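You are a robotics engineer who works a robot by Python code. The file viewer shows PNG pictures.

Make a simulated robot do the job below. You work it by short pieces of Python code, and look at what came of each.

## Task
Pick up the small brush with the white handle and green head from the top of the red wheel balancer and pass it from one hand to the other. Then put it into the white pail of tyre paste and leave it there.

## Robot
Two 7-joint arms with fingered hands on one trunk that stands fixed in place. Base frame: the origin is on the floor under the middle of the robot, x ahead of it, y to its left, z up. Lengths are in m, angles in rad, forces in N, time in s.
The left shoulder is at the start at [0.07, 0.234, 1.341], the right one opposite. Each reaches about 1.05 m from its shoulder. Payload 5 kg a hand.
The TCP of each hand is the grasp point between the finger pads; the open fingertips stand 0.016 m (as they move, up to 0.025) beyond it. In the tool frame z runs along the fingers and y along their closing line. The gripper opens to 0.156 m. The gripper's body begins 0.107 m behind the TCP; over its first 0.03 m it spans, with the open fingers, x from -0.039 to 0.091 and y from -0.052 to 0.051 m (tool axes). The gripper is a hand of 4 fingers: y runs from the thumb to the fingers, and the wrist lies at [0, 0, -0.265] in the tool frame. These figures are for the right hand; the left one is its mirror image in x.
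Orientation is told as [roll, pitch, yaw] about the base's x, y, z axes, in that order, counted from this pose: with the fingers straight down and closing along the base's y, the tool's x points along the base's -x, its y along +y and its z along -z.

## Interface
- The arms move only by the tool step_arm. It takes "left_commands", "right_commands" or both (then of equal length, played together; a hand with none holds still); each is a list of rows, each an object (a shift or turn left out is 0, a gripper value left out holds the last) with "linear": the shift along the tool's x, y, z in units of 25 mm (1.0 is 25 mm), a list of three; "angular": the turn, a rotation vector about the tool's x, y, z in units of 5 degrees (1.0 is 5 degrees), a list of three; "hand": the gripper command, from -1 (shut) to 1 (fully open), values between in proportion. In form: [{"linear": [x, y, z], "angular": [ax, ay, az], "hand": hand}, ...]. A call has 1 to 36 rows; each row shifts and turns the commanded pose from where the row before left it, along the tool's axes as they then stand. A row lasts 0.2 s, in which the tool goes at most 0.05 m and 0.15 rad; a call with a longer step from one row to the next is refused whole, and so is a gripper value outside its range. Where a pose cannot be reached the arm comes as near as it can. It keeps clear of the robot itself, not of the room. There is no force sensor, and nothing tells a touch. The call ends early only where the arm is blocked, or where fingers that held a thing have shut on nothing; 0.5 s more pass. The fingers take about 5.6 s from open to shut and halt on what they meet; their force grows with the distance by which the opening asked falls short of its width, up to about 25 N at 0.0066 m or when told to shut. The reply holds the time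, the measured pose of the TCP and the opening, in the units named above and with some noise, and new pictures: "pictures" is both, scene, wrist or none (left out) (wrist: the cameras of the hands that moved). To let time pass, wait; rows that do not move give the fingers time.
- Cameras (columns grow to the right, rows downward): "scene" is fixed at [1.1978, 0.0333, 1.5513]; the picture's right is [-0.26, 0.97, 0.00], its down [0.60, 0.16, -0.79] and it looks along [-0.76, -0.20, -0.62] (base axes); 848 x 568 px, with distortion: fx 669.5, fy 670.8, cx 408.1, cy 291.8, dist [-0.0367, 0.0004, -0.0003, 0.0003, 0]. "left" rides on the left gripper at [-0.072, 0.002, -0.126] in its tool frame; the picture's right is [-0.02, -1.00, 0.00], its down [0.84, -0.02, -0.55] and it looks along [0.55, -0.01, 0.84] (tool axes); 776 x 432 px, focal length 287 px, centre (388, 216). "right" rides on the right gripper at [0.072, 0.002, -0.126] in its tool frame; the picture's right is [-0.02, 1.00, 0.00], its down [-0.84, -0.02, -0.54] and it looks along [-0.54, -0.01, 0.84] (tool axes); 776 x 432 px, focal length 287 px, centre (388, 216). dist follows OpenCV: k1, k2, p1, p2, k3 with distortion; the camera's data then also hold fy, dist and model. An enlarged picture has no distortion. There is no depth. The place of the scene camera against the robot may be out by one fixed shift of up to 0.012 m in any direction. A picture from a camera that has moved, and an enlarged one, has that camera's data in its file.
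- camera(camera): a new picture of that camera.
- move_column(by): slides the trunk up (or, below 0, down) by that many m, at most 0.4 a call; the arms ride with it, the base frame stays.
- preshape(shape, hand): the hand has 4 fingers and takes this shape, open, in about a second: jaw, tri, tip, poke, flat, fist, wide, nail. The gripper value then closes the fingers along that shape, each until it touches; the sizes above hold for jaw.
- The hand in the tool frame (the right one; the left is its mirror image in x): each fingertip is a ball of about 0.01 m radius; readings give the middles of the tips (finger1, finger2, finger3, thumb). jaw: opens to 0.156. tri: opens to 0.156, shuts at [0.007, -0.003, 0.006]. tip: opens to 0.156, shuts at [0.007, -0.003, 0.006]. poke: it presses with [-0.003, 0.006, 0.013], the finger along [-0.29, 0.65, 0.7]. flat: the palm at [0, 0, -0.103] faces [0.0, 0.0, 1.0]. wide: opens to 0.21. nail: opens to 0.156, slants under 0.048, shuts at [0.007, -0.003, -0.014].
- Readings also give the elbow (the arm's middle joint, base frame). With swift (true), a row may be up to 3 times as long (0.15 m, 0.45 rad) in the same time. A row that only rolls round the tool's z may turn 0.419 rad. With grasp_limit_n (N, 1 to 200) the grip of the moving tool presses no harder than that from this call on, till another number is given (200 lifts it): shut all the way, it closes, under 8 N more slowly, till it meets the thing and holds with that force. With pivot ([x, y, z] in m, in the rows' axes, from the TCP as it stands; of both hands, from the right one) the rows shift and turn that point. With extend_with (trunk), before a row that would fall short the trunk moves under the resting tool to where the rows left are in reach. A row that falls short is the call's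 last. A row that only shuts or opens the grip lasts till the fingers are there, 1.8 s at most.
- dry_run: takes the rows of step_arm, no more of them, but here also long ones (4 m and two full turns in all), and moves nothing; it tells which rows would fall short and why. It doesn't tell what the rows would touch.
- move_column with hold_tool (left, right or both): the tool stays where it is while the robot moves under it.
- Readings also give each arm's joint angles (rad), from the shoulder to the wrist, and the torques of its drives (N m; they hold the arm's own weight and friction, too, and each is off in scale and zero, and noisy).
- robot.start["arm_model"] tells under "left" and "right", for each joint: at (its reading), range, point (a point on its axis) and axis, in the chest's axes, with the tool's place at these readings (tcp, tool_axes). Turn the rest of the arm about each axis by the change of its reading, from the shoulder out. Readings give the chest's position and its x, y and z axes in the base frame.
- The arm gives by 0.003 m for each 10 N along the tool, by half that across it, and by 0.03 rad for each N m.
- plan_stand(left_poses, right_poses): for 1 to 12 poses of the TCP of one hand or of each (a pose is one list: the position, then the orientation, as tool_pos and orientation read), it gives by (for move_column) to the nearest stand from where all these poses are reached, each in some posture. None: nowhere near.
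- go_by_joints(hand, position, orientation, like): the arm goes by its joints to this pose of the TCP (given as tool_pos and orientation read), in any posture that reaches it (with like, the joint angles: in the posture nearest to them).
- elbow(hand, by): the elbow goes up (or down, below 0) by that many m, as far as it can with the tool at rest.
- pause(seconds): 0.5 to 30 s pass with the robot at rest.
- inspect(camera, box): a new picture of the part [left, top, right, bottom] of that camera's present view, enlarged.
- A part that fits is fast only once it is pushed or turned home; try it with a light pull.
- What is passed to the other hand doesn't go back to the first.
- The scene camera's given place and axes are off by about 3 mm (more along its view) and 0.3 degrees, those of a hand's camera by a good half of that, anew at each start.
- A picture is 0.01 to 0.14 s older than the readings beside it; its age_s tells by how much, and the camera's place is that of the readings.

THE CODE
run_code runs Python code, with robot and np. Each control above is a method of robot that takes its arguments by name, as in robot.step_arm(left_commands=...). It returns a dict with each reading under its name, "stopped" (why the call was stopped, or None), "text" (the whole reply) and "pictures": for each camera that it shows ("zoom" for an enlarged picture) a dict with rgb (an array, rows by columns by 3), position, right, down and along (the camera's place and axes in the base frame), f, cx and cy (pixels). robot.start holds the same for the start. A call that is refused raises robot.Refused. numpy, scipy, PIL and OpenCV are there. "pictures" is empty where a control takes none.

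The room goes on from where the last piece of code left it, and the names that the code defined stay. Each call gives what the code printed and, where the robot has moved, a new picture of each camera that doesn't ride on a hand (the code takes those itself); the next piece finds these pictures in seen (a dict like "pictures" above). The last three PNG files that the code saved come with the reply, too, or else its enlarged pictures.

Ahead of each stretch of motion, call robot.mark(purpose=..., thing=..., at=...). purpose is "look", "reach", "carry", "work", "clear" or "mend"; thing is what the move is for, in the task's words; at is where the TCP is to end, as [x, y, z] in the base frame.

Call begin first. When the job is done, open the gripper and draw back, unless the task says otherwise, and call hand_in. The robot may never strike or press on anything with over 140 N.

Request:
begin()

```text
The code runs in /workdir/runs/start0.
t: 0.0
left_tool_pos: [0.5138, 0.1458, 1.1908]
left_orientation: [-0.001, 0.0, 0.0]
left_gripper_width: 0.156
left_shape: jaw
left_fingertips: [[-0.0219, 0.0878, 0.0066], [0.022, 0.0886, 0.0061], [0.0219, -0.0882, 0.0056], [-0.0216, -0.0878, 0.0054]]
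left_joint angles: [1.478, 0.922, -1.203, 1.874, -1.536, 1.869, -0.621]
left_joint torques: [24.6, 1.13, 12.7, -0.09, 1.15, 0.08, -0.07]
left_elbow: [0.3078, 0.4946, 1.329]
right_tool_pos: [0.4893, -0.3121, 1.2586]
right_orientation: [0.001, 0.001, 0.001]
right_gripper_width: 0.1557
right_shape: jaw
right_fingertips: [[0.0219, 0.0864, 0.0063], [-0.0226, 0.0875, 0.0052], [-0.022, -0.0871, 0.0061], [0.0219, -0.0876, 0.0052]]
right_joint angles: [-0.058, 2.208, 0.187, 1.92, -0.934, 1.454, 1.963]
right_joint torques: [15.9, 12.34, 10.68, -6.94, 1.32, 0.16, 0.03]
right_elbow: [0.1152, -0.5129, 1.5525]
trunk travel left (down, up): [-0.727, 0.213]
chest position: [0.0002, 0.0, 1.3415]
chest axes: [[1.0, 0.0, -0.0001], [0.0, 1.0, 0.0001], [0.0001, -0.0001, 1.0]]
at 0 s; pictures: scene
```

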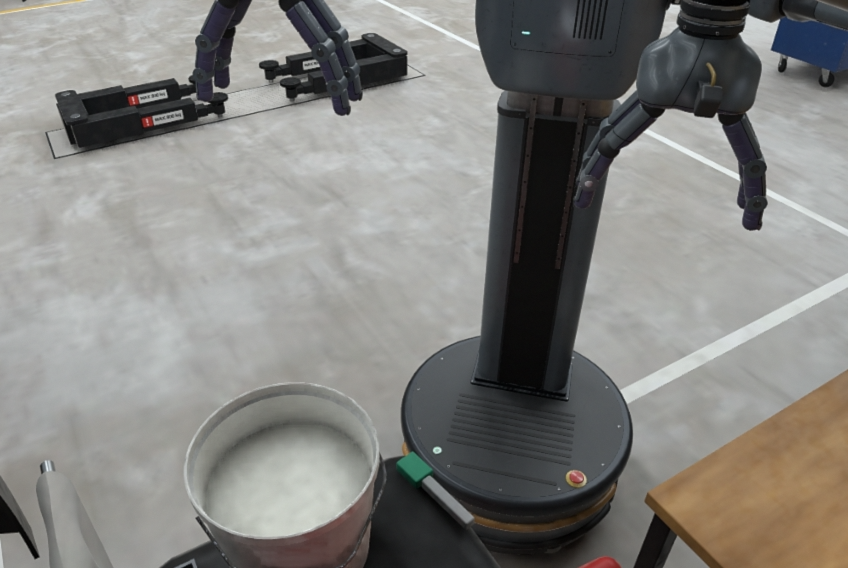

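```python
from PIL import Image
import json
print({k:v for k,v in robot.start.items() if k not in('pictures','text')})
def save(p,name): Image.fromarray(np.asarray(p['rgb']).astype('uint8')).save(name)
L0=robot.camera(camera='left')['pictures']['left']; R0=robot.camera(camera='right')['pictures']['right']
S0=robot.camera(camera='scene')['pictures']['scene']
Z0=robot.inspect(camera='scene',box=[360,420,520,560])['pictures']['zoom']
save(L0,'L0.png');save(R0,'R0.png');save(Z0,'Z0.png')
for p in (L0,R0,S0,Z0): print({k:v for k,v in p.items() if k!='rgb'},p['rgb'].shape)
```

```text
{'stopped': None, 't': 0.0, 'left_tool_pos': [0.5138, 0.1458, 1.1908], 'left_orientation': [-0.001, 0.0, 0.0], 'left_gripper_width': 0.156, 'left_shape': 'jaw', 'left_fingertips': [[-0.0219, 0.0878, 0.0066], [0.022, 0.0886, 0.0061], [0.0219, -0.0882, 0.0056], [-0.0216, -0.0878, 0.0054]], 'left_joint angles': [1.478, 0.922, -1.203, 1.874, -1.536, 1.869, -0.621], 'left_joint torques': [24.6, 1.13, 12.7, -0.09, 1.15, 0.08, -0.07], 'left_elbow': [0.3078, 0.4946, 1.329], 'right_tool_pos': [0.4893, -0.3121, 1.2586], 'right_orientation': [0.001, 0.001, 0.001], 'right_gripper_width': 0.1557, 'right_shape': 'jaw', 'right_fingertips': [[0.0219, 0.0864, 0.0063], [-0.0226, 0.0875, 0.0052], [-0.022, -0.0871, 0.0061], [0.0219, -0.0876, 0.0052]], 'right_joint angles': [-0.058, 2.208, 0.187, 1.92, -0.934, 1.454, 1.963], 'right_joint torques': [15.9, 12.34, 10.68, -6.94, 1.32, 0.16, 0.03], 'right_elbow': [0.1152, -0.5129, 1.5525], 'trunk travel left (down, up)': [-0.727, 0.213], 'chest position': [0.0002, 0.0, 1.3415], 'chest axes': [[1.0, 0.0, -0.0001], [0.0, 1.0, 0.0001], [0.0001, -0.0001, 1.0]], 'arm_model': {'left': {'at': [1.47812, 0.92101, -1.20306, 1.87448, -1.53589, 1.86855, -0.62186], 'range': [[-1.15192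, 2.96706], [-0.40143, 2.56563], [-2.56563, 2.56563], [0.03491, 2.51327], [-2.86234, 2.86234], [-2.00713, 2.00713], [-3.00197, 3.00197]], 'point': [[0.0698, 0.1571, 0.0001], [0.0698, 0.2337, 0.0001], [0.1333, 0.3176, -0.0058], [0.3069, 0.4949, -0.0101], [0.4088, 0.4093, 0.0306], [0.5138, 0.1465, 0.1148], [0.5138, 0.1465, 0.0598]], 'axis': [[0.0, -1.0, 0.0001], [0.0924, 0.0001, 0.9957], [-0.6025, -0.7962, 0.056], [0.1988, -0.2176, -0.9556], [-0.5575, 0.7768, -0.2929], [0.8125, 0.583, -0.0002], [0.0005, -0.0004, 1.0]], 'slides': [False, False, False, False, False, False, False], 'tcp': [0.5137, 0.1466, -0.1498], 'tool_axes': [[-1.0, -0.0005, 0.0005], [-0.0005, 1.0, 0.0004], [-0.0005, 0.0004, -1.0]]}, 'right': {'at': [-0.05725, 2.20871, 0.18727, 1.92039, -0.9341, 1.45438, 1.9628], 'range': [[-1.15192, 2.96706], [-0.40143, 2.56563], [-2.56563, 2.56563], [0.03491, 2.51327], [-2.86234, 2.86234], [-2.00713, 2.00713], [-3.00197, 3.00197]], 'point': [[0.0698, -0.1569, 0.0001], [0.0698, -0.2335, 0.0001], [0.0734, -0.3182, 0.0628], [0.1142, -0.5122, 0.2121], [0.2505, -0.4844, 0.2158], [0.4884, -0.3127, 0.1825], [0.4884, -0.3127, 0.1275]], 'axis': [[0.0, -1.0, 0.0001], [-0.9984, 0.0, 0.057], [0.034, -0.8033, 0.5946], [-0.1409, 0.5851, 0.7986], [0.918, 0.3793, -0.116], [-0.3819, 0.9242, -0.0001], [0.0002, 0.0, -1.0]], 'slides': [False, False, False, False, False, False, False], 'tcp': [0.4885, -0.3127, -0.0822], 'tool_axes': [[-1.0, 0.0001, -0.0002], [0.0001, 1.0, 0.0], [0.0002, 0.0, -1.0]]}}}
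{'position': array([0.5847, 0.1488, 1.3181]), 'right': array([ 2.490e-02, -9.997e-01, -5.000e-04]), 'down': array([-0.8371, -0.0211,  0.5466]), 'along': array([-0.5464, -0.0132, -0.8374]), 'f': 287.1, 'cx': 388.0, 'cy': 216.0, 'age_s': 0.051} (432, 776, 3)
{'position': array([ 0.4172, -0.3123,  1.3857]), 'right': array([0.0242, 0.9997, 0.0014]), 'down': array([ 0.8387, -0.0211,  0.5443]), 'along': array([ 0.5442, -0.012 , -0.8389]), 'f': 287.1, 'cx': 388.0, 'cy': 216.0, 'age_s': 0.05} (432, 776, 3)
{'position': array([1.1978, 0.0333, 1.5513]), 'right': array([-0.2558,  0.9667,  0.    ]), 'down': array([ 0.5983,  0.1583, -0.7854]), 'along': array([-0.7593, -0.2009, -0.6189]), 'f': 669.5, 'cx': 408.1, 'cy': 291.8, 'fy': 670.8, 'dist': array([-0.0367,  0.0004, -0.0003,  0.0003,  0.    ]), 'model': 'radial', 'age_s': 0.069} (568, 848, 3)
{'position': array([1.1978, 0.0333, 1.5513]), 'right': array([-0.2558,  0.9667,  0.    ]), 'down': array([ 0.5983,  0.1583, -0.7854]), 'along': array([-0.7593, -0.2009, -0.6189]), 'f': 2706.1, 'cx': 294.0, 'cy': -518.1, 'age_s': 0.069} (572, 848, 3)
at 0 s; pictures: L0.png, R0.png, Z0.png
```

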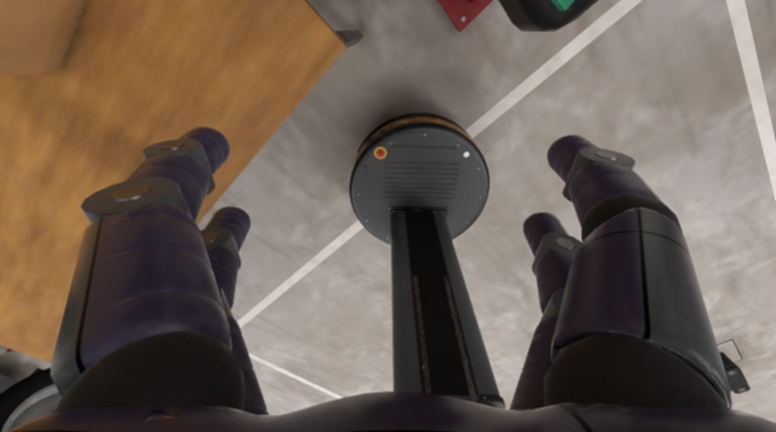

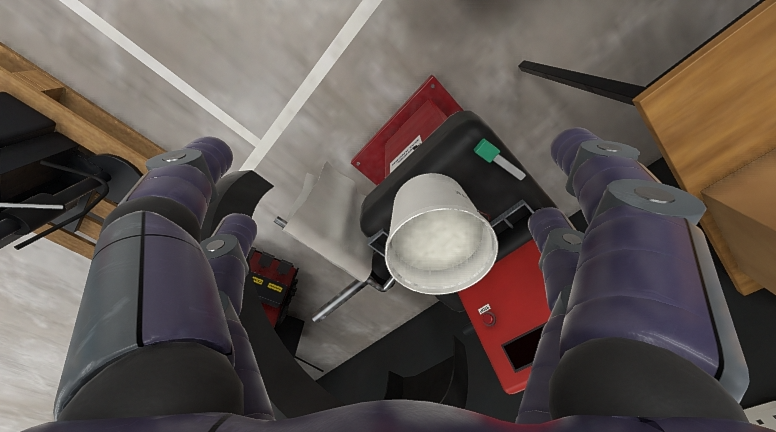

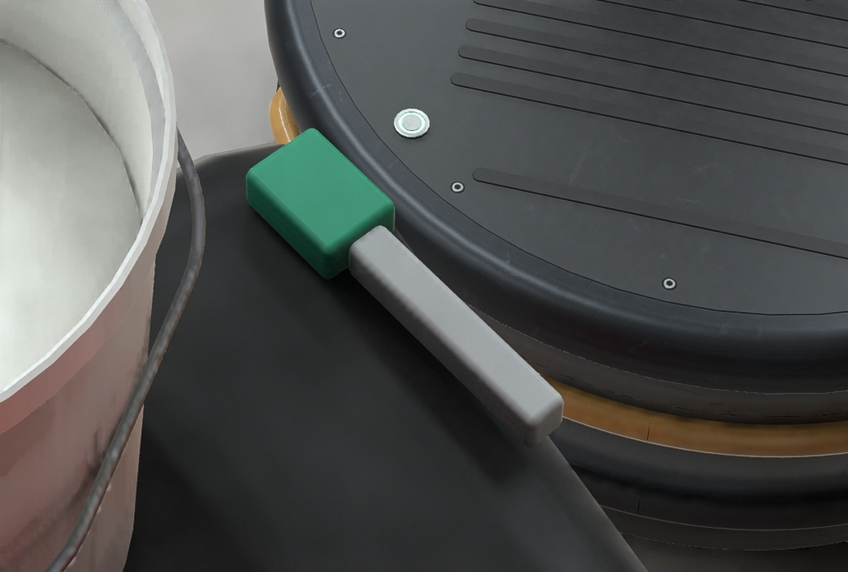

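```python
ZR=robot.inspect(camera='right',box=[440,115,570,195])['pictures']['zoom']
ZR2=robot.inspect(camera='right',box=[330,90,590,310])['pictures']['zoom']
ZS2=robot.inspect(camera='scene',box=[160,350,520,568])['pictures']['zoom']
save(ZR,'ZR.png');save(ZR2,'ZR2.png');save(ZS2,'ZS2.png')
for p in (ZR,ZR2,ZS2): print({k:v for k,v in p.items() if k!='rgb'},p['rgb'].shape)
```

```text
{'position': array([ 0.4172, -0.3123,  1.3857]), 'right': array([0.0242, 0.9997, 0.0014]), 'down': array([ 0.8387, -0.0211,  0.5443]), 'along': array([ 0.5442, -0.012 , -0.8389]), 'f': 1550.4, 'cx': -243.8, 'cy': 545.4, 'age_s': 0.05} (432, 776, 3)
{'position': array([ 0.4172, -0.3123,  1.3857]), 'right': array([0.0242, 0.9997, 0.0014]), 'down': array([ 0.8387, -0.0211,  0.5443]), 'along': array([ 0.5442, -0.012 , -0.8389]), 'f': 563.8, 'cx': 246.6, 'cy': 247.4, 'age_s': 0.05} (432, 776, 3)
{'position': array([1.1978, 0.0333, 1.5513]), 'right': array([-0.2558,  0.9667,  0.    ]), 'down': array([ 0.5983,  0.1583, -0.7854]), 'along': array([-0.7593, -0.2009, -0.6189]), 'f': 1560.4, 'cx': 585.2, 'cy': -107.1, 'age_s': 0.069} (572, 848, 3)
at 0 s; pictures: ZR.png, ZR2.png, ZS2.png
```

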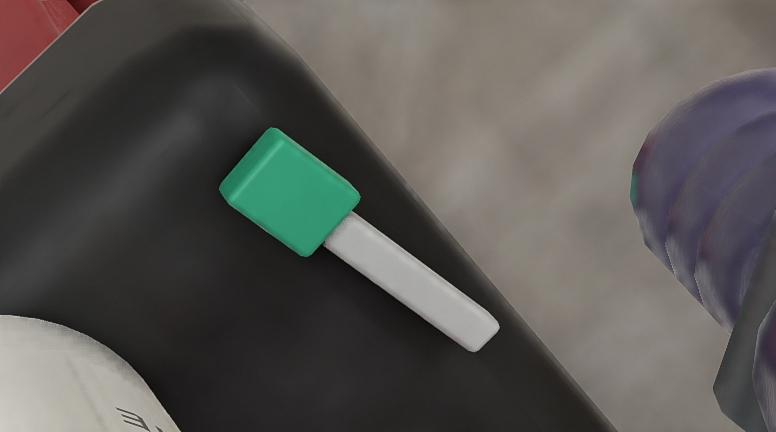

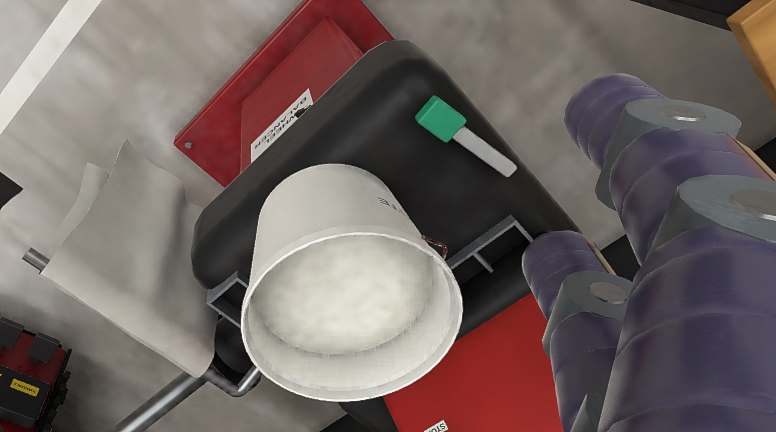

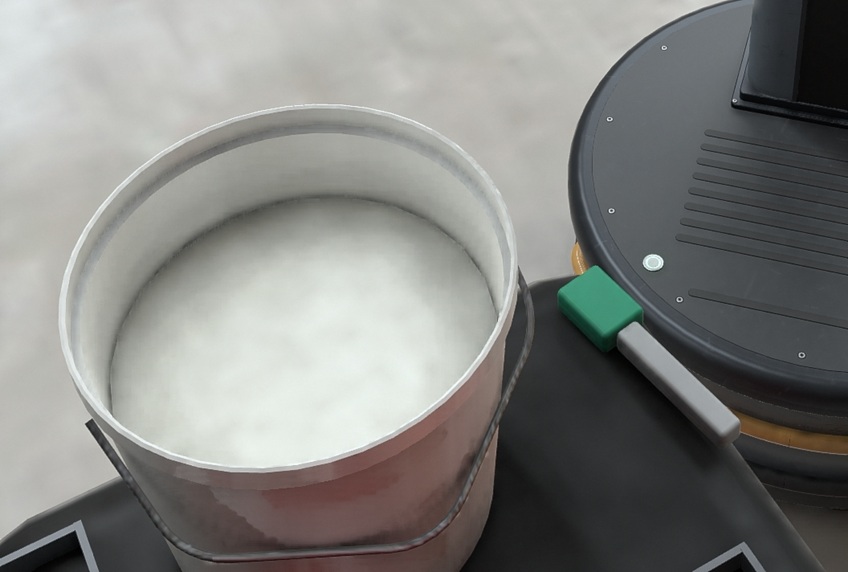

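```python
import cv2
from scipy.optimize import least_squares
from scipy.spatial.transform import Rotation as Rot, Slerp
np.set_printoptions(precision=4,suppress=True)
def ray(p,u,v):
    x=(u-p['cx'])/p['f']; y=(v-p['cy'])/p.get('fy',p['f'])
    if 'dist' in p:
        x,y=cv2.undistortPoints(np.array([[[x,y]]],float),np.eye(3),np.array(p['dist']))[0,0]
    d=np.array(p['along'])+x*np.array(p['right'])+y*np.array(p['down'])
    return np.array(p['position']),d/np.linalg.norm(d)
def tri(*obs):
    A=np.zeros((3,3));b=np.zeros(3);rs=[ray(*o) for o in obs]
    for o,d in rs:
        M=np.eye(3)-np.outer(d,d);A+=M;b+=M@o
    X=np.linalg.solve(A,b)
    return X,[round(float(np.linalg.norm(np.cross(X-o,d))),4) for o,d in rs]
def onz(p,u,v,z):
    o,d=ray(p,u,v);return o+d*(z-o[2])/d[2]
def proj(p,X):
    X=np.asarray(X,float)-p['position'];z=X@p['along'];x=X@p['right']/z;y=X@p['down']/z
    if 'dist' in p:
        r2=x*x+y*y;k=1+p['dist'][0]*r2+p['dist'][1]*r2*r2;x=x*k;y=y*k
    return np.stack([p['cx']+p['f']*x,p['cy']+p.get('fy',p['f'])*y],-1)
pts={'A':((313,130),(276,131)),'B':((249,174),(227,194)),'C':((326,249),(306,255)),'D':((393,204),(358,197)),'E1':((561,399),(498,327)),'E2':((533,424),(476,351)),'H1':((383,227),(354,213)),'H2':((356,246),(333,243))}
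P={}
for k,(a,b) in pts.items():
    P[k],e=tri((Z0,*a),(ZR,*b));print(k,P[k],e)
rimS=[(60,325),(75,250),(130,180),(220,124),(320,104),(410,120),(480,168),(517,250),(505,325),(450,395),(370,448),(250,472),(150,450),(85,398)]
rimR=[(242,310),(255,275),(295,244),(355,231),(410,241),(450,272),(463,310),(448,355),(405,390),(345,401),(290,390),(252,355)]
def res(x):
    r=[]
    for p,l in((ZS2,rimS),(ZR2,rimR)):
        for u,v in l: r.append(np.linalg.norm(onz(p,u,v,x[2])[:2]-x[:2])-x[3])
    return r
s=least_squares(res,[.75,-.2,1.05,.1]);print(s.x,np.array(res(s.x)))
pasteS=[(112,380),(125,320),(180,250),(250,210),(330,196),(410,212),(470,255),(496,310)]
pasteR=[(258,300),(275,335),(310,353),(350,355),(395,338),(425,305),(432,275)]
def res2(x):
    r=[]
    for p,l in((ZS2,pasteS),(ZR2,pasteR)):
        for u,v in l: r.append(np.linalg.norm(onz(p,u,v,x[2])[:2]-x[:2])-x[3])
    return r
s2=least_squares(res2,[.75,-.2,1.0,.1]);print(s2.x,np.array(res2(s2.x)))
```

```text
A [ 0.6156 -0.1137  0.791 ] [0.0002, 0.0002]
B [ 0.6403 -0.1298  0.7924] [0.0003, 0.0003]
C [ 0.6655 -0.0958  0.7962] [0.0007, 0.0007]
D [ 0.6418 -0.0788  0.7953] [0.0005, 0.0005]
E1 [ 0.7001 -0.0102  0.795 ] [0.0009, 0.0009]
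E2 [ 0.711  -0.017   0.7949] [0.0011, 0.0011]
H1 [ 0.6496 -0.0793  0.7932] [0.0016, 0.0016]
H2 [ 0.6611 -0.0861  0.7956] [0.0013, 0.0013]
[ 0.7844 -0.2177  0.9632  0.1065] [-0.0017 -0.0022 -0.0037 -0.0025 -0.0013 -0.0016 -0.0021 -0.0013 -0.0007
 -0.0025 -0.0017 -0.0016 -0.0014 -0.0011  0.0024  0.0061  0.0051  0.0015
 -0.0005 -0.001   0.0007  0.0037  0.0064  0.0017  0.0006 -0.0012]
[ 0.7859 -0.2168  0.9078  0.0927] [-0.0008 -0.0006 -0.0005 -0.     -0.     -0.0001  0.001   0.0012 -0.0006
  0.0016  0.0012  0.0005 -0.0011 -0.0015 -0.0003]
at 0 s; pictures: none, as the robot has not moved
```

```python
print('table corner',tri((S0,647,494),(L0,345,44),(R0,634,100)))
print('shaft tip',tri((S0,47,462),(R0,276,219)))
print('hood corner',tri((S0,38,556),(R0,274,186)))
print('tray corner',tri((ZS2,745,544),(ZR2,511,216)))
print('tray corner2',tri((ZS2,80,522),(ZR2,238,272)))
ZH=robot.inspect(camera='scene',box=[520,20,848,240])['pictures']['zoom']
ZB=robot.inspect(camera='scene',box=[375,445,495,530])['pictures']['zoom']
ZL=robot.inspect(camera='left',box=[480,0,620,78])['pictures']['zoom']
save(ZH,'ZH.png');save(ZB,'ZB.png');save(ZL,'ZL.png')
```

```text
table corner (array([0.5581, 0.2213, 0.7281]), [0.0026, 0.0036, 0.0024])
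shaft tip (array([ 0.7838, -0.5822,  0.8212]), [0.0023, 0.0023])
hood corner (array([ 0.8122, -0.6704,  0.5911]), [0.0024, 0.0024])
tray corner (array([0.7667, 0.0035, 0.7887]), [0.001, 0.001])
tray corner2 (array([ 0.8427, -0.3333,  0.7884]), [0.0004, 0.0004])
at 0 s; pictures: ZH.png, ZB.png, ZL.png
```

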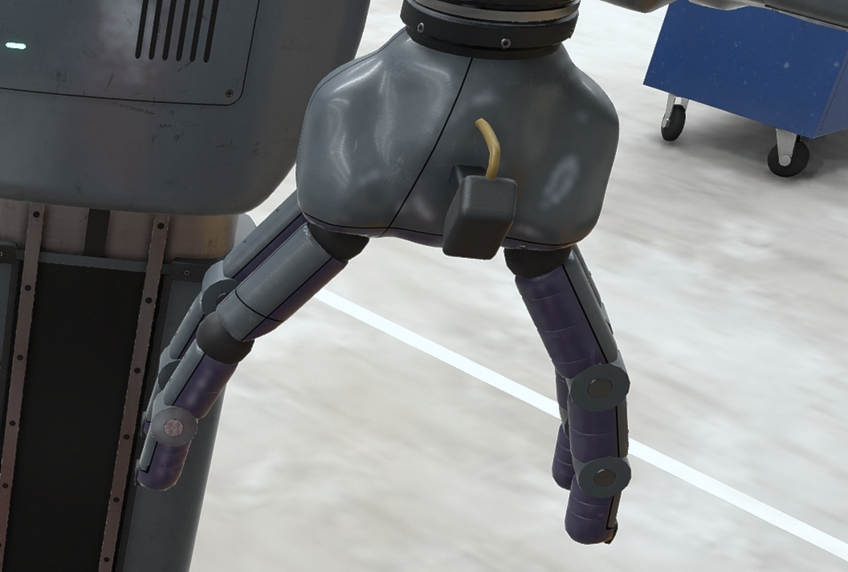

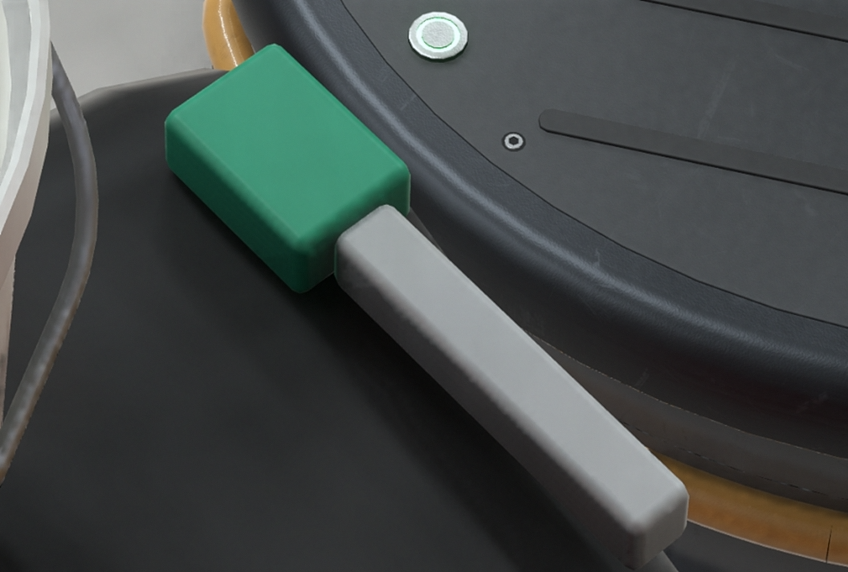

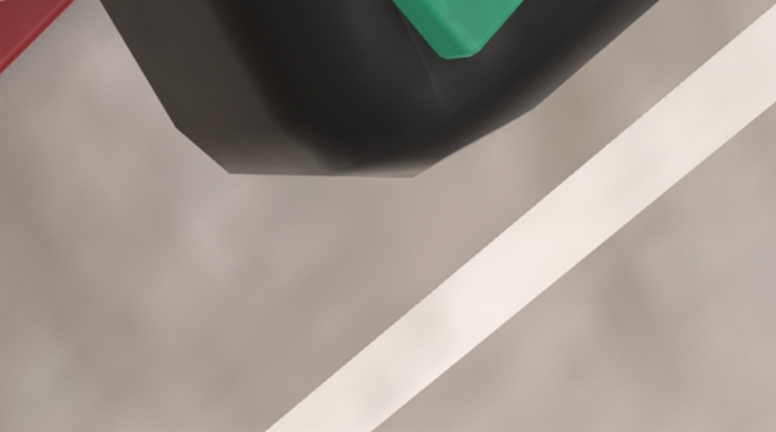

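```python
from PIL import ImageDraw
R_DOWN=np.diag([-1.,1,-1])
def o2R(o): return Rot.from_euler('xyz',o).as_matrix()@R_DOWN
def R2o(R): return Rot.from_matrix(R@R_DOWN.T).as_euler('xyz')
st=robot.start
def tips(st,h): return np.array(st[h+'_tool_pos'])+np.array(st[h+'_fingertips'])@o2R(st[h+'_orientation']).T
def drawtips(p,st,hs=('left','right'),im=None):
    im=im or Image.fromarray(p['rgb'].astype('uint8'));d=ImageDraw.Draw(im)
    for h in hs:
        for X in tips(st,h):
            z=(X-p['position'])@p['along']
            if z<0.01: continue
            u,v=proj(p,X);r=p['f']*0.01/z
            d.ellipse([u-r,v-r,u+r,v+r],outline=(255,255,0))
    return im
ZT1=robot.inspect(camera='scene',box=[560,130,790,250])['pictures']['zoom']
ZT2=robot.inspect(camera='scene',box=[180,20,380,140])['pictures']['zoom']
drawtips(ZT1,st).save('a.png');drawtips(ZT2,st).save('b.png')
def gmask(p):
    a=p['rgb'].astype(float);m=((a[...,1]-a[...,0])>0.3*a[...,1])&(a[...,1]>35)&(a[...,1]>a[...,2])
    n,l,s,_=cv2.connectedComponentsWithStats(m.astype('uint8'));k=1+np.argmax(s[1:,4]);return l==k
dirs=np.array([[np.cos(t),np.sin(t)] for t in np.radians(np.arange(0,360,6))])
sph=np.random.RandomState(0).randn(300,3);sph/=np.linalg.norm(sph,axis=1)[:,None]
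def rbox(c,R,h,r):
    cs=np.array([[i,j,k] for i in(-1,1) for j in(-1,1) for k in(-1,1)])*(np.array(h)-r)
    return c+((cs[:,None,:]+r*sph[None]).reshape(-1,3))@R.T
def supp(uv): return (uv@dirs.T).max(0)
def msupp(m):
    v,u=np.nonzero(m);return supp(np.c_[u,v]+.5)+.3
sB=msupp(gmask(ZB));sR=msupp(gmask(ZR))
hB=supp(np.array([(337,240),(336,280),(345,232),(386,205),(398,209),(684,482),(688,492),(687,522),(680,533),(640,566),(628,565)],float))
hR=supp(np.array([(325,245),(354,212),(497,322),(499,329),(478,351),(471,350)],float))
def model(x):
    R=Rot.from_euler('z',x[3]).as_matrix()
    head=rbox(x[:3],R,x[4:7],0.003)
    han=rbox(x[:3]+R@np.array([x[4]+x[7]-0.001,0,x[10]]),R,[x[7]+.001,x[8],x[9]],0.003)
    return head,han
def rs(x):
    a,b=model(x)
    return np.r_[(supp(proj(ZB,a))-sB)/ZB['f']*.95,(supp(proj(ZR,a))-sR)/ZR['f']*.62,(supp(proj(ZB,b))-hB)/ZB['f']*.95,(supp(proj(ZR,b))-hR)/ZR['f']*.62]
f=least_squares(rs,[.641,-.1045,.785,.947,.022,.016,.01,.044,.008,.008,0],loss='soft_l1',f_scale=0.0005,diff_step=None)
print(f.x,np.std(f.fun));bx=f.x
print(proj(ZL,model(bx)[0])[np.argmax(proj(ZL,model(bx)[0])[:,1])],ZL['f'])
```

```text
[ 0.6419 -0.1036  0.7886  0.951   0.0239  0.0163  0.0063  0.0447  0.0079
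  0.0042  0.0019] 0.0013468962112014168
[456.8792  49.6659] 1590.2
at 0 s; pictures: a.png, b.png
```

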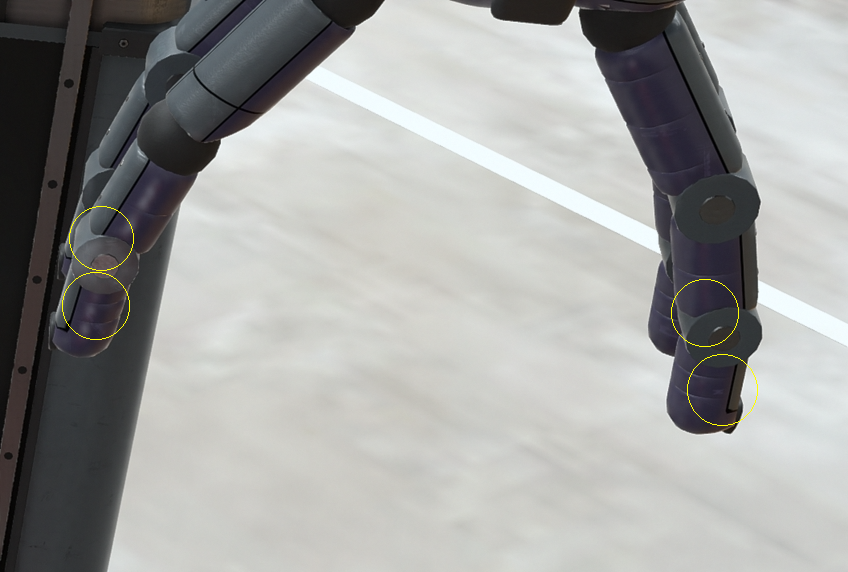

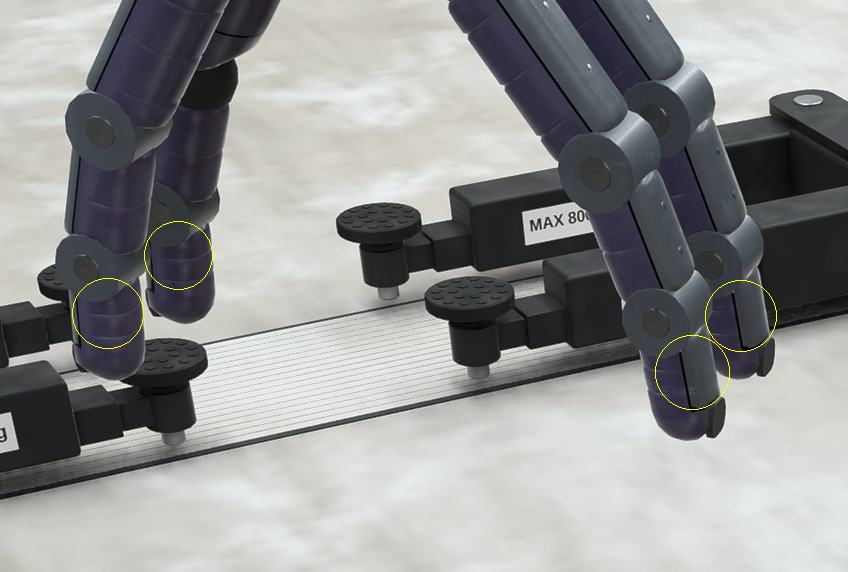

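```python
def adj(p,c):
    q=dict(p);Q=Rot.from_rotvec(c[3:6]).as_matrix()
    q['position']=p['position']+c[:3]
    for k in('right','down','along'): q[k]=Q@p[k]
    return q
nomL=np.array([[-.022,.088,.006],[.022,.088,.006],[.022,-.088,.006],[-.022,-.088,.006]]);nomR=nomL*[-1,0.99,1]
TL=np.array([0.5137,0.1462,1.1912])+nomL@R_DOWN.T;TR=np.array([0.4889,-0.3124,1.259])+nomR@R_DOWN.T
print(proj(ZT1,TL),proj(ZT2,TR))
tobs=[(ZT1,TL[0],(702,399)),(ZT1,TL[1],(681,323)),(ZT1,TL[3],(83,324)),(ZT2,TR[0],(741,345)),(ZT2,TR[1],(685,404)),(ZT2,TR[2],(110,345)),(ZT2,TR[3],(182,290))]
ZLb=robot.inspect(camera='left',box=[340,110,500,200])['pictures']['zoom']
ZSb=robot.inspect(camera='scene',box=[410,420,680,530])['pictures']['zoom']
ZLt=robot.inspect(camera='left',box=[290,10,420,83])['pictures']['zoom']
ZRt=robot.inspect(camera='right',box=[580,65,710,138])['pictures']['zoom']
save(ZLb,'a.png');save(ZSb,'b.png');Image.fromarray(np.vstack([ZLt['rgb'],ZRt['rgb']]).astype('uint8')).save('c.png')
```

```text
[[725.8202 387.0231]
 [704.499  311.4411]
 [103.5807 238.71  ]
 [ 96.1433 307.2477]] [[742.635  313.3527]
 [691.1547 372.6552]
 [107.6045 310.6464]
 [180.492  256.3618]]
at 0 s; pictures: a.png, b.png, c.png
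```

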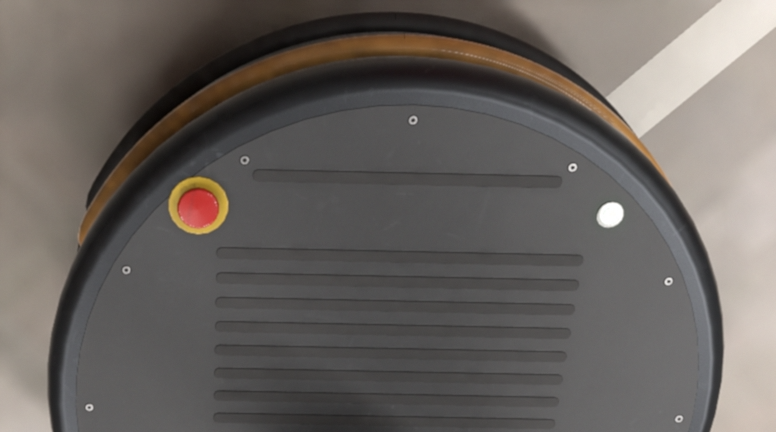

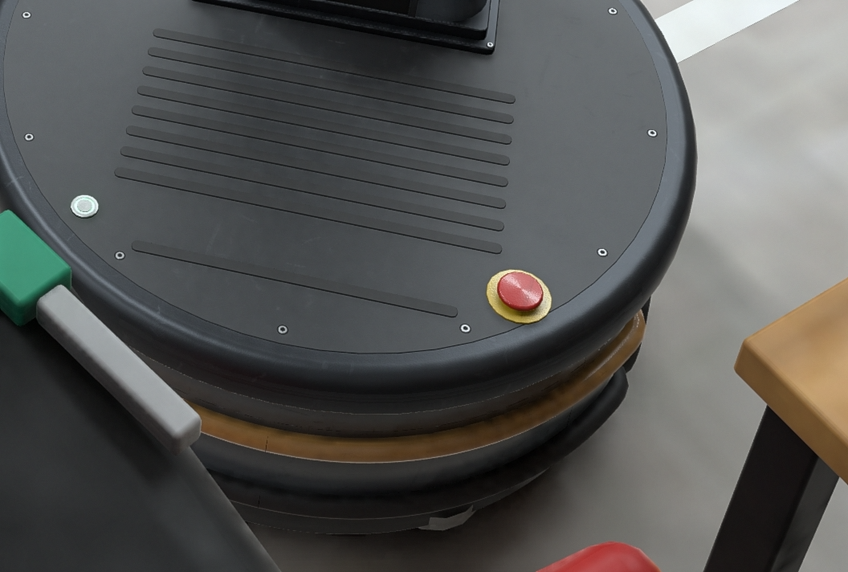

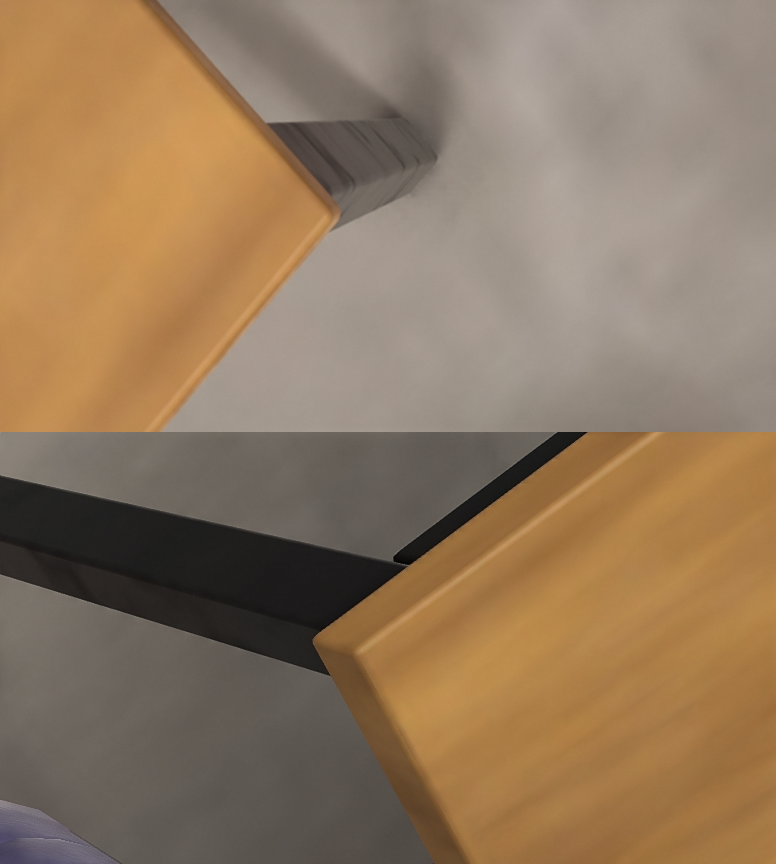

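```python
scr=[((413,120),(283,329),0),((245,160),(465,328),30),((126,270),(602,252),60),((89,407),(652,132),90),((572,167),(120,255),-30),((668,281),(29,137),-60),((679,418),(26,14),-90)]
mL=gmask(ZL);sL=msupp(mL);selL=(dirs[:,1]>0.75)
def ba(x,parts=False):
    cS,cL,cR=x[0:6],x[6:12],x[12:18];b=x[18:29];T=x[29:32];Xs=x[32:53].reshape(7,3)
    r={}
    r['prior']=np.r_[cS[:3]/.008,cS[3:]/.004,cL[:3]/.002,cL[3:]/.003,cR[:3]/.002,cR[3:]/.003]
    r['tips']=np.concatenate([(proj(adj(p,cS),X)-uv)/3 for p,X,uv in tobs])
    r['scr']=np.concatenate([np.r_[proj(adj(ZLb,cL),X)-a-.5,proj(adj(ZSb,cS),X)-b_-.5]/1. for X,(a,b_,t) in zip(Xs,scr)])
    r['sym']=np.r_[Xs[:,2]-Xs[:,2].mean(),Xs[:,1].mean()]/.001
    r['T']=np.r_[proj(adj(ZSb,cS),T)-(745,341),proj(adj(ZLt,cL),T)-(333,213),proj(adj(ZRt,cR),T)-(357,222)]/2
    a,h=model(b);pB=adj(ZB,cS);pR=adj(ZR,cR)
    r['brush']=np.r_[(supp(proj(pB,a))-sB)/8,(supp(proj(pR,a))-sR)/4,(supp(proj(pB,h))-hB)/8,(supp(proj(pR,h))-hR)/4,(supp(proj(adj(ZL,cL),a))-sL)[selL]/3]
    return r if parts else np.concatenate(list(r.values()))
x0=np.r_[np.zeros(18),[.641,-.1045,.785,.947,.022,.016,.01,.044,.008,.008,0],[.558,.221,.728],np.concatenate([tri((ZLb,*a),(ZSb,*b))[0] for a,b,t in scr])]
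F=least_squares(ba,x0,x_scale=0.001,loss='soft_l1')
print(F.x[:6],F.x[6:12],F.x[12:18],F.x[18:29],F.x[29:32],F.x[32:].reshape(7,3),sep='\n')
for k,v in ba(F.x,True).items(): print(k,np.round(v,1) if k!='brush' else np.round(v,1))
Image.fromarray((gmask(ZB)*255).astype('uint8')).save('a.png')
```

```text
[ 0.0044  0.0061  0.0088 -0.0068  0.0002  0.0003]
[ 0.0008 -0.0006  0.0022 -0.0021 -0.0022 -0.002 ]
[-0.0009 -0.0014  0.0009 -0.0008 -0.0002 -0.0008]
[ 0.6409 -0.1052  0.7902  0.9494  0.024   0.0161  0.0065  0.0452  0.0079
  0.0035  0.0014]
[0.56   0.2205 0.7409]
[[ 0.259   0.0003  0.2603]
 [ 0.2244  0.1295  0.2602]
 [ 0.1294  0.2246  0.2601]
 [-0.0003  0.2594  0.2603]
 [ 0.2244 -0.1291  0.2603]
 [ 0.1296 -0.224   0.2602]
 [ 0.     -0.2591  0.2603]]
prior [ 0.5  0.8  1.1 -1.7  0.   0.1  0.4 -0.3  1.1 -0.7 -0.7 -0.7 -0.4 -0.7
  0.5 -0.3 -0.1 -0.3]
tips [ 0.2  0.4  0.5  0.7 -0.8  0.1 -1.5 -0.7  0.2 -0.4  0.3 -0.3  0.2 -0.2]
scr [-0.4 -0.  -0.4 -0.  -0.2 -0.1 -0.1 -0.1  0.4 -0.2  0.3 -0.2  0.5  0.2
  0.3  0.2 -0.1  0.  -0.2  0.  -0.  -0.2 -0.  -0.3  0.1  0.3 -0.   0.3]
sym [ 0.1 -0.  -0.1  0.   0.  -0.1  0.1  0.2]
T [-0.5 -0.6 -0.6 -0.5 -0.2 -0.4]
brush [ 0.6  0.7  0.7  0.7  0.6  0.6  0.5  0.5  0.4  0.4  1.1  0.9  0.7  0.6
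  0.4  0.3  0.2  0.  -0.1 -0.2 -0.3 -0.4 -0.4 -0.6 -0.5 -0.2 -0.   0.1
  0.3  0.4  0.5  0.6  0.5  0.5  0.4  0.4  0.4  0.3  0.2  0.1 -0.1 -0.1
 -0.2 -0.2 -0.3 -0.3 -0.4 -0.4 -0.5 -0.5 -0.5 -0.5 -0.5 -0.6 -0.4 -0.2
  0.   0.2  0.3  0.4  0.5  0.5  0.4  0.4  0.4  0.4  0.3  0.2  0.2  0.1
  0.1  0.1  0.1  0.1  0.1  0.1 -0.  -0.1 -0.2 -0.3 -0.4 -0.6 -0.6 -0.4
 -0.3 -0.2 -0.2 -0.2 -0.1 -0.1 -0.  -0.1 -0.1 -0.1 -0.1 -0.1 -0.1 -0.5
 -0.4 -0.4 -0.3 -0.3 -0.3 -0.2 -0.2 -0.1 -0.1 -0.   0.1  0.1  0.1  0.
  0.1  0.2  0.3  0.3  0.4  0.4  0.4  0.5  0.3  0.3  0.3  0.2  0.2  0.2
  0.1 -0.1 -0.2 -0.5 -0.6 -0.7 -0.8 -0.9 -0.9 -0.9 -0.9 -1.  -1.1 -1.1
 -1.1 -1.1 -1.  -1.4 -1.3 -1.  -0.8 -0.5 -0.2  0.1  0.5  0.5  0.4  0.3
  0.2  0.1  0.1  0.1  0.1 -0.1 -0.  -0.2 -0.3 -0.4 -0.5 -0.5 -0.6 -0.6
 -0.5 -0.7 -0.7 -0.8 -0.8 -1.3 -1.1 -0.8 -0.5 -0.3 -0.1  0.   0.3  0.2
  0.3  0.3  0.3  0.4  0.5  0.5  0.3  0.3  0.3  0.3  0.4  0.4  0.5  0.6
  0.7  0.7  0.7  0.7  0.7  0.4  0.1  0.2  0.3  0.4  0.6  0.8  1.   1.2
  1.4  1.6  1.8  2.   2.2  2.4  2.6  2.7  2.3  2.1  1.8  1.5  1.2  1.
  0.7  0.5  0.3  0.1 -0.1 -0.3 -0.4 -0.5 -0.1 -0.1 -0.   0.1  0.2  0.3
  0.3  0.3 -0.1  0.1  0.2  0.3  0.4  0.2  0.4  0.2  0.1 -0.  -0.2 -0.4
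 -0.7]
at 0 s; pictures: a.png
```

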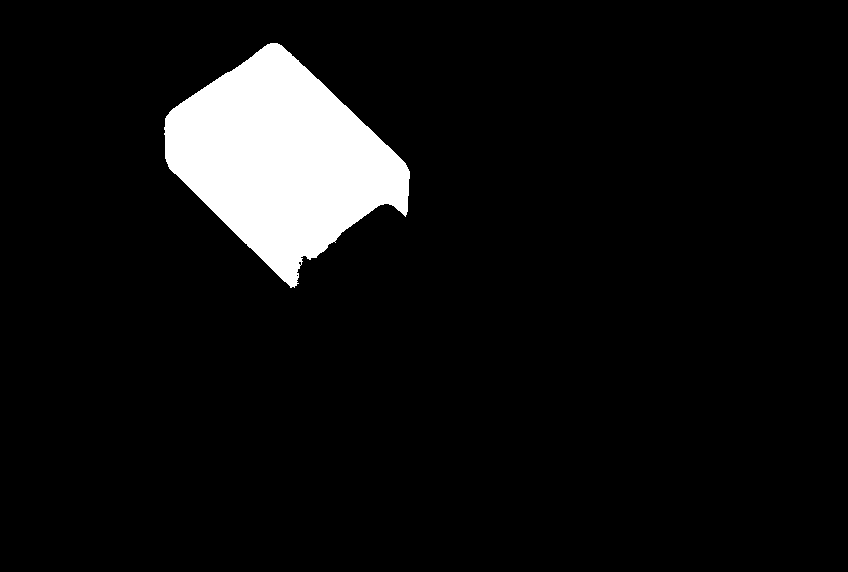

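```python
def bR(x): return Rot.from_euler('ZY',[x[3],x[11]]).as_matrix()
def model(x):
    R=bR(x)
    head=rbox(x[:3],R,x[4:7],x[12])
    han=rbox(x[:3]+R@np.array([x[4]+x[7],0,x[10]]),R,[x[7],x[8],x[9]],x[12])
    return head,han
sB=np.maximum(sB,supp(np.array([(302,292),(310,290)],float)))
def ba(x,parts=False):
    cS,cL,cR=x[0:6],x[6:12],x[12:18];b=np.r_[x[18:29],x[53:55]];T=x[29:32];Xs=x[32:53].reshape(7,3)
    r={}
    r['prior']=np.r_[cS[:3]/.008,cS[3:]/.004,cL[:3]/.002,cL[3:]/.003,cR[:3]/.002,cR[3:]/.003]
    r['tips']=np.concatenate([(proj(adj(p,cS),X)-uv)/3 for p,X,uv in tobs])
    r['scr']=np.concatenate([np.r_[proj(adj(ZLb,cL),X)-a-.5,proj(adj(ZSb,cS),X)-b_-.5]/1. for X,(a,b_,t) in zip(Xs,scr)])
    r['sym']=np.r_[Xs[:,2]-Xs[:,2].mean(),Xs[:,1].mean(),Xs[3,0],Xs[6,0]]/.001
    r['T']=np.r_[proj(adj(ZSb,cS),T)-(745,341),proj(adj(ZLt,cL),T)-(333,213),proj(adj(ZRt,cR),T)-(357,222)]/2
    a,h=model(b);pB=adj(ZB,cS);pR=adj(ZR,cR)
    r['brush']=np.r_[(supp(proj(pB,a))-sB)/8,(supp(proj(pR,a))-sR)/4,(supp(proj(pB,h))-hB)/8,(supp(proj(pR,h))-hR)/4,(supp(proj(adj(ZL,cL),a))-sL)[selL]/3]
    return r if parts else np.concatenate(list(r.values()))
x1=np.r_[F.x[:53],0,.002];x1[18:29]=[.641,-.1045,.788,.947,.022,.016,.011,.044,.008,.009,0]
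F2=least_squares(ba,x1,x_scale=0.001,loss='soft_l1')
cS,cL,cR=F2.x[:6],F2.x[6:12],F2.x[12:18];bx=np.r_[F2.x[18:29],F2.x[53:55]]
print(cS,cL,cR,bx,sep='\n');print(np.std(ba(F2.x,True)['brush']))
def wire(p,c,R,h,im,col=(255,255,0)):
    d=ImageDraw.Draw(im);cs=np.array([[i,j,k] for i in(-1,1) for j in(-1,1) for k in(-1,1)])
    uv=proj(p,c+(cs*np.array(h))@R.T)
    for i in range(8):
        for j in range(i):
            if np.abs(cs[i]-cs[j]).sum()==2: d.line([*uv[i],*uv[j]],fill=col)
def overlay(p,x,R=None,gam=1):
    im=Image.fromarray((255*(p['rgb']/255.)**gam).astype('uint8'));R=bR(x) if R is None else R
    wire(p,x[:3],R,x[4:7],im);wire(p,x[:3]+R@np.array([x[4]+x[7],0,x[10]]),R,x[7:10],im);return im
overlay(adj(ZB,cS),bx,gam=.6).save('a.png');overlay(adj(ZR,cR),bx,gam=.6).save('b.png')
```

```text
[ 0.0047  0.0058  0.0084 -0.007   0.0008 -0.0003]
[ 0.0009 -0.0005  0.0014 -0.0024 -0.0016 -0.0018]
[-0.0002 -0.0013 -0.0004 -0.0014  0.0009  0.    ]
[ 0.6403 -0.1058  0.7894  0.9539  0.0235  0.0166  0.0091  0.0454  0.0088
  0.0055  0.0053  0.0517  0.0048]
0.3699866371675773
at 0 s; pictures: a.png, b.png
```

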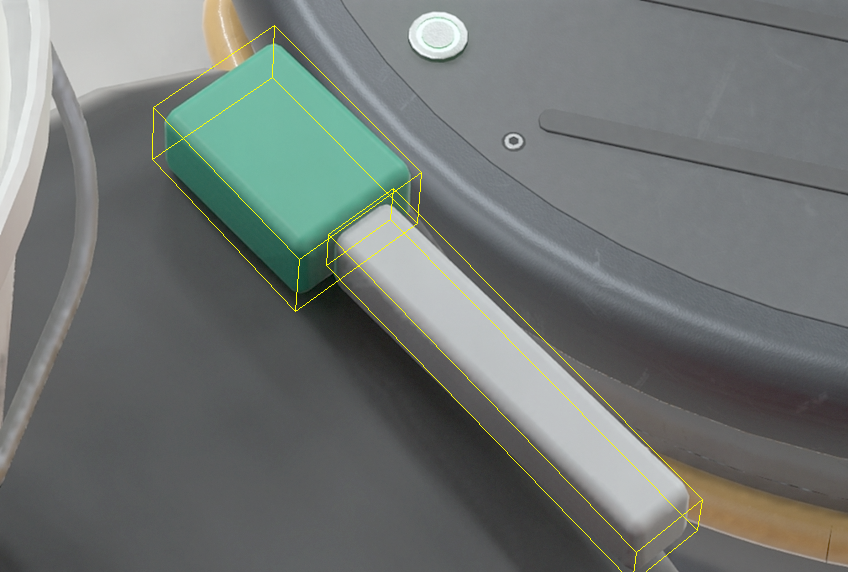

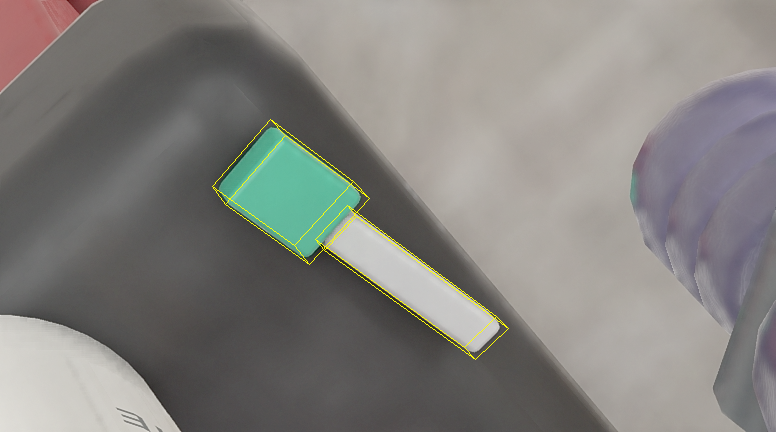

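```python
ZW1=adj(robot.inspect(camera='right',box=[440,185,570,258])['pictures']['zoom'],cR)
ZW2=adj(robot.inspect(camera='scene',box=[300,430,470,568])['pictures']['zoom'],cS)
def gsave(p,n,g=.6): Image.fromarray((255*(p['rgb']/255.)**g).astype('uint8')).save(n)
gsave(ZW1,'a.png',.8);gsave(ZW2,'b.png',.8)
ZS2c=adj(ZS2,cS);ZR2c=adj(ZR2,cR)
def circ(x,ls): return [np.linalg.norm(onz(p,u,v,x[2])[:2]-x[:2])-x[3] for p,l in ls for u,v in l]
rim=least_squares(circ,[.75,-.2,1.05,.1],args=([(ZS2c,rimS),(ZR2c,rimR)],));print(rim.x,rim.fun)
pas=least_squares(circ,[.75,-.2,1.0,.1],args=([(ZS2c,pasteS),(ZR2c,pasteR)],));print(pas.x,pas.fun)
def ring(c): t=np.linspace(0,2*np.pi,80);return np.c_[c[0]+c[3]*np.cos(t),c[1]+c[3]*np.sin(t),c[2]+0*t]
ims=[]
for p in (ZS2c,ZR2c):
    im=Image.fromarray(p['rgb'].astype('uint8'));d=ImageDraw.Draw(im)
    for c in (rim.x,pas.x): d.line([tuple(q) for q in proj(p,ring(c))],fill=(255,0,0))
    ims.append(np.array(im)[:,:776])
Image.fromarray(np.vstack(ims)).save('c.png')
```

```text
[ 0.7821 -0.2201  0.9644  0.1072] [-0.0008 -0.001  -0.0022 -0.0009  0.0001 -0.0005 -0.0012 -0.0003  0.0005
 -0.0012 -0.0006 -0.0007 -0.0007 -0.0004  0.0011  0.0048  0.0038  0.0002
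 -0.0017 -0.0022 -0.0006  0.0023  0.0049  0.0003 -0.0007 -0.0025]
[ 0.7827 -0.2197  0.9088  0.0933] [ 0.0002  0.0002 -0.0001  0.     -0.0003 -0.0003  0.0012  0.002  -0.0019
  0.001   0.001   0.0006 -0.001  -0.0017 -0.0009]
at 0 s; pictures: a.png, b.png, c.png
```

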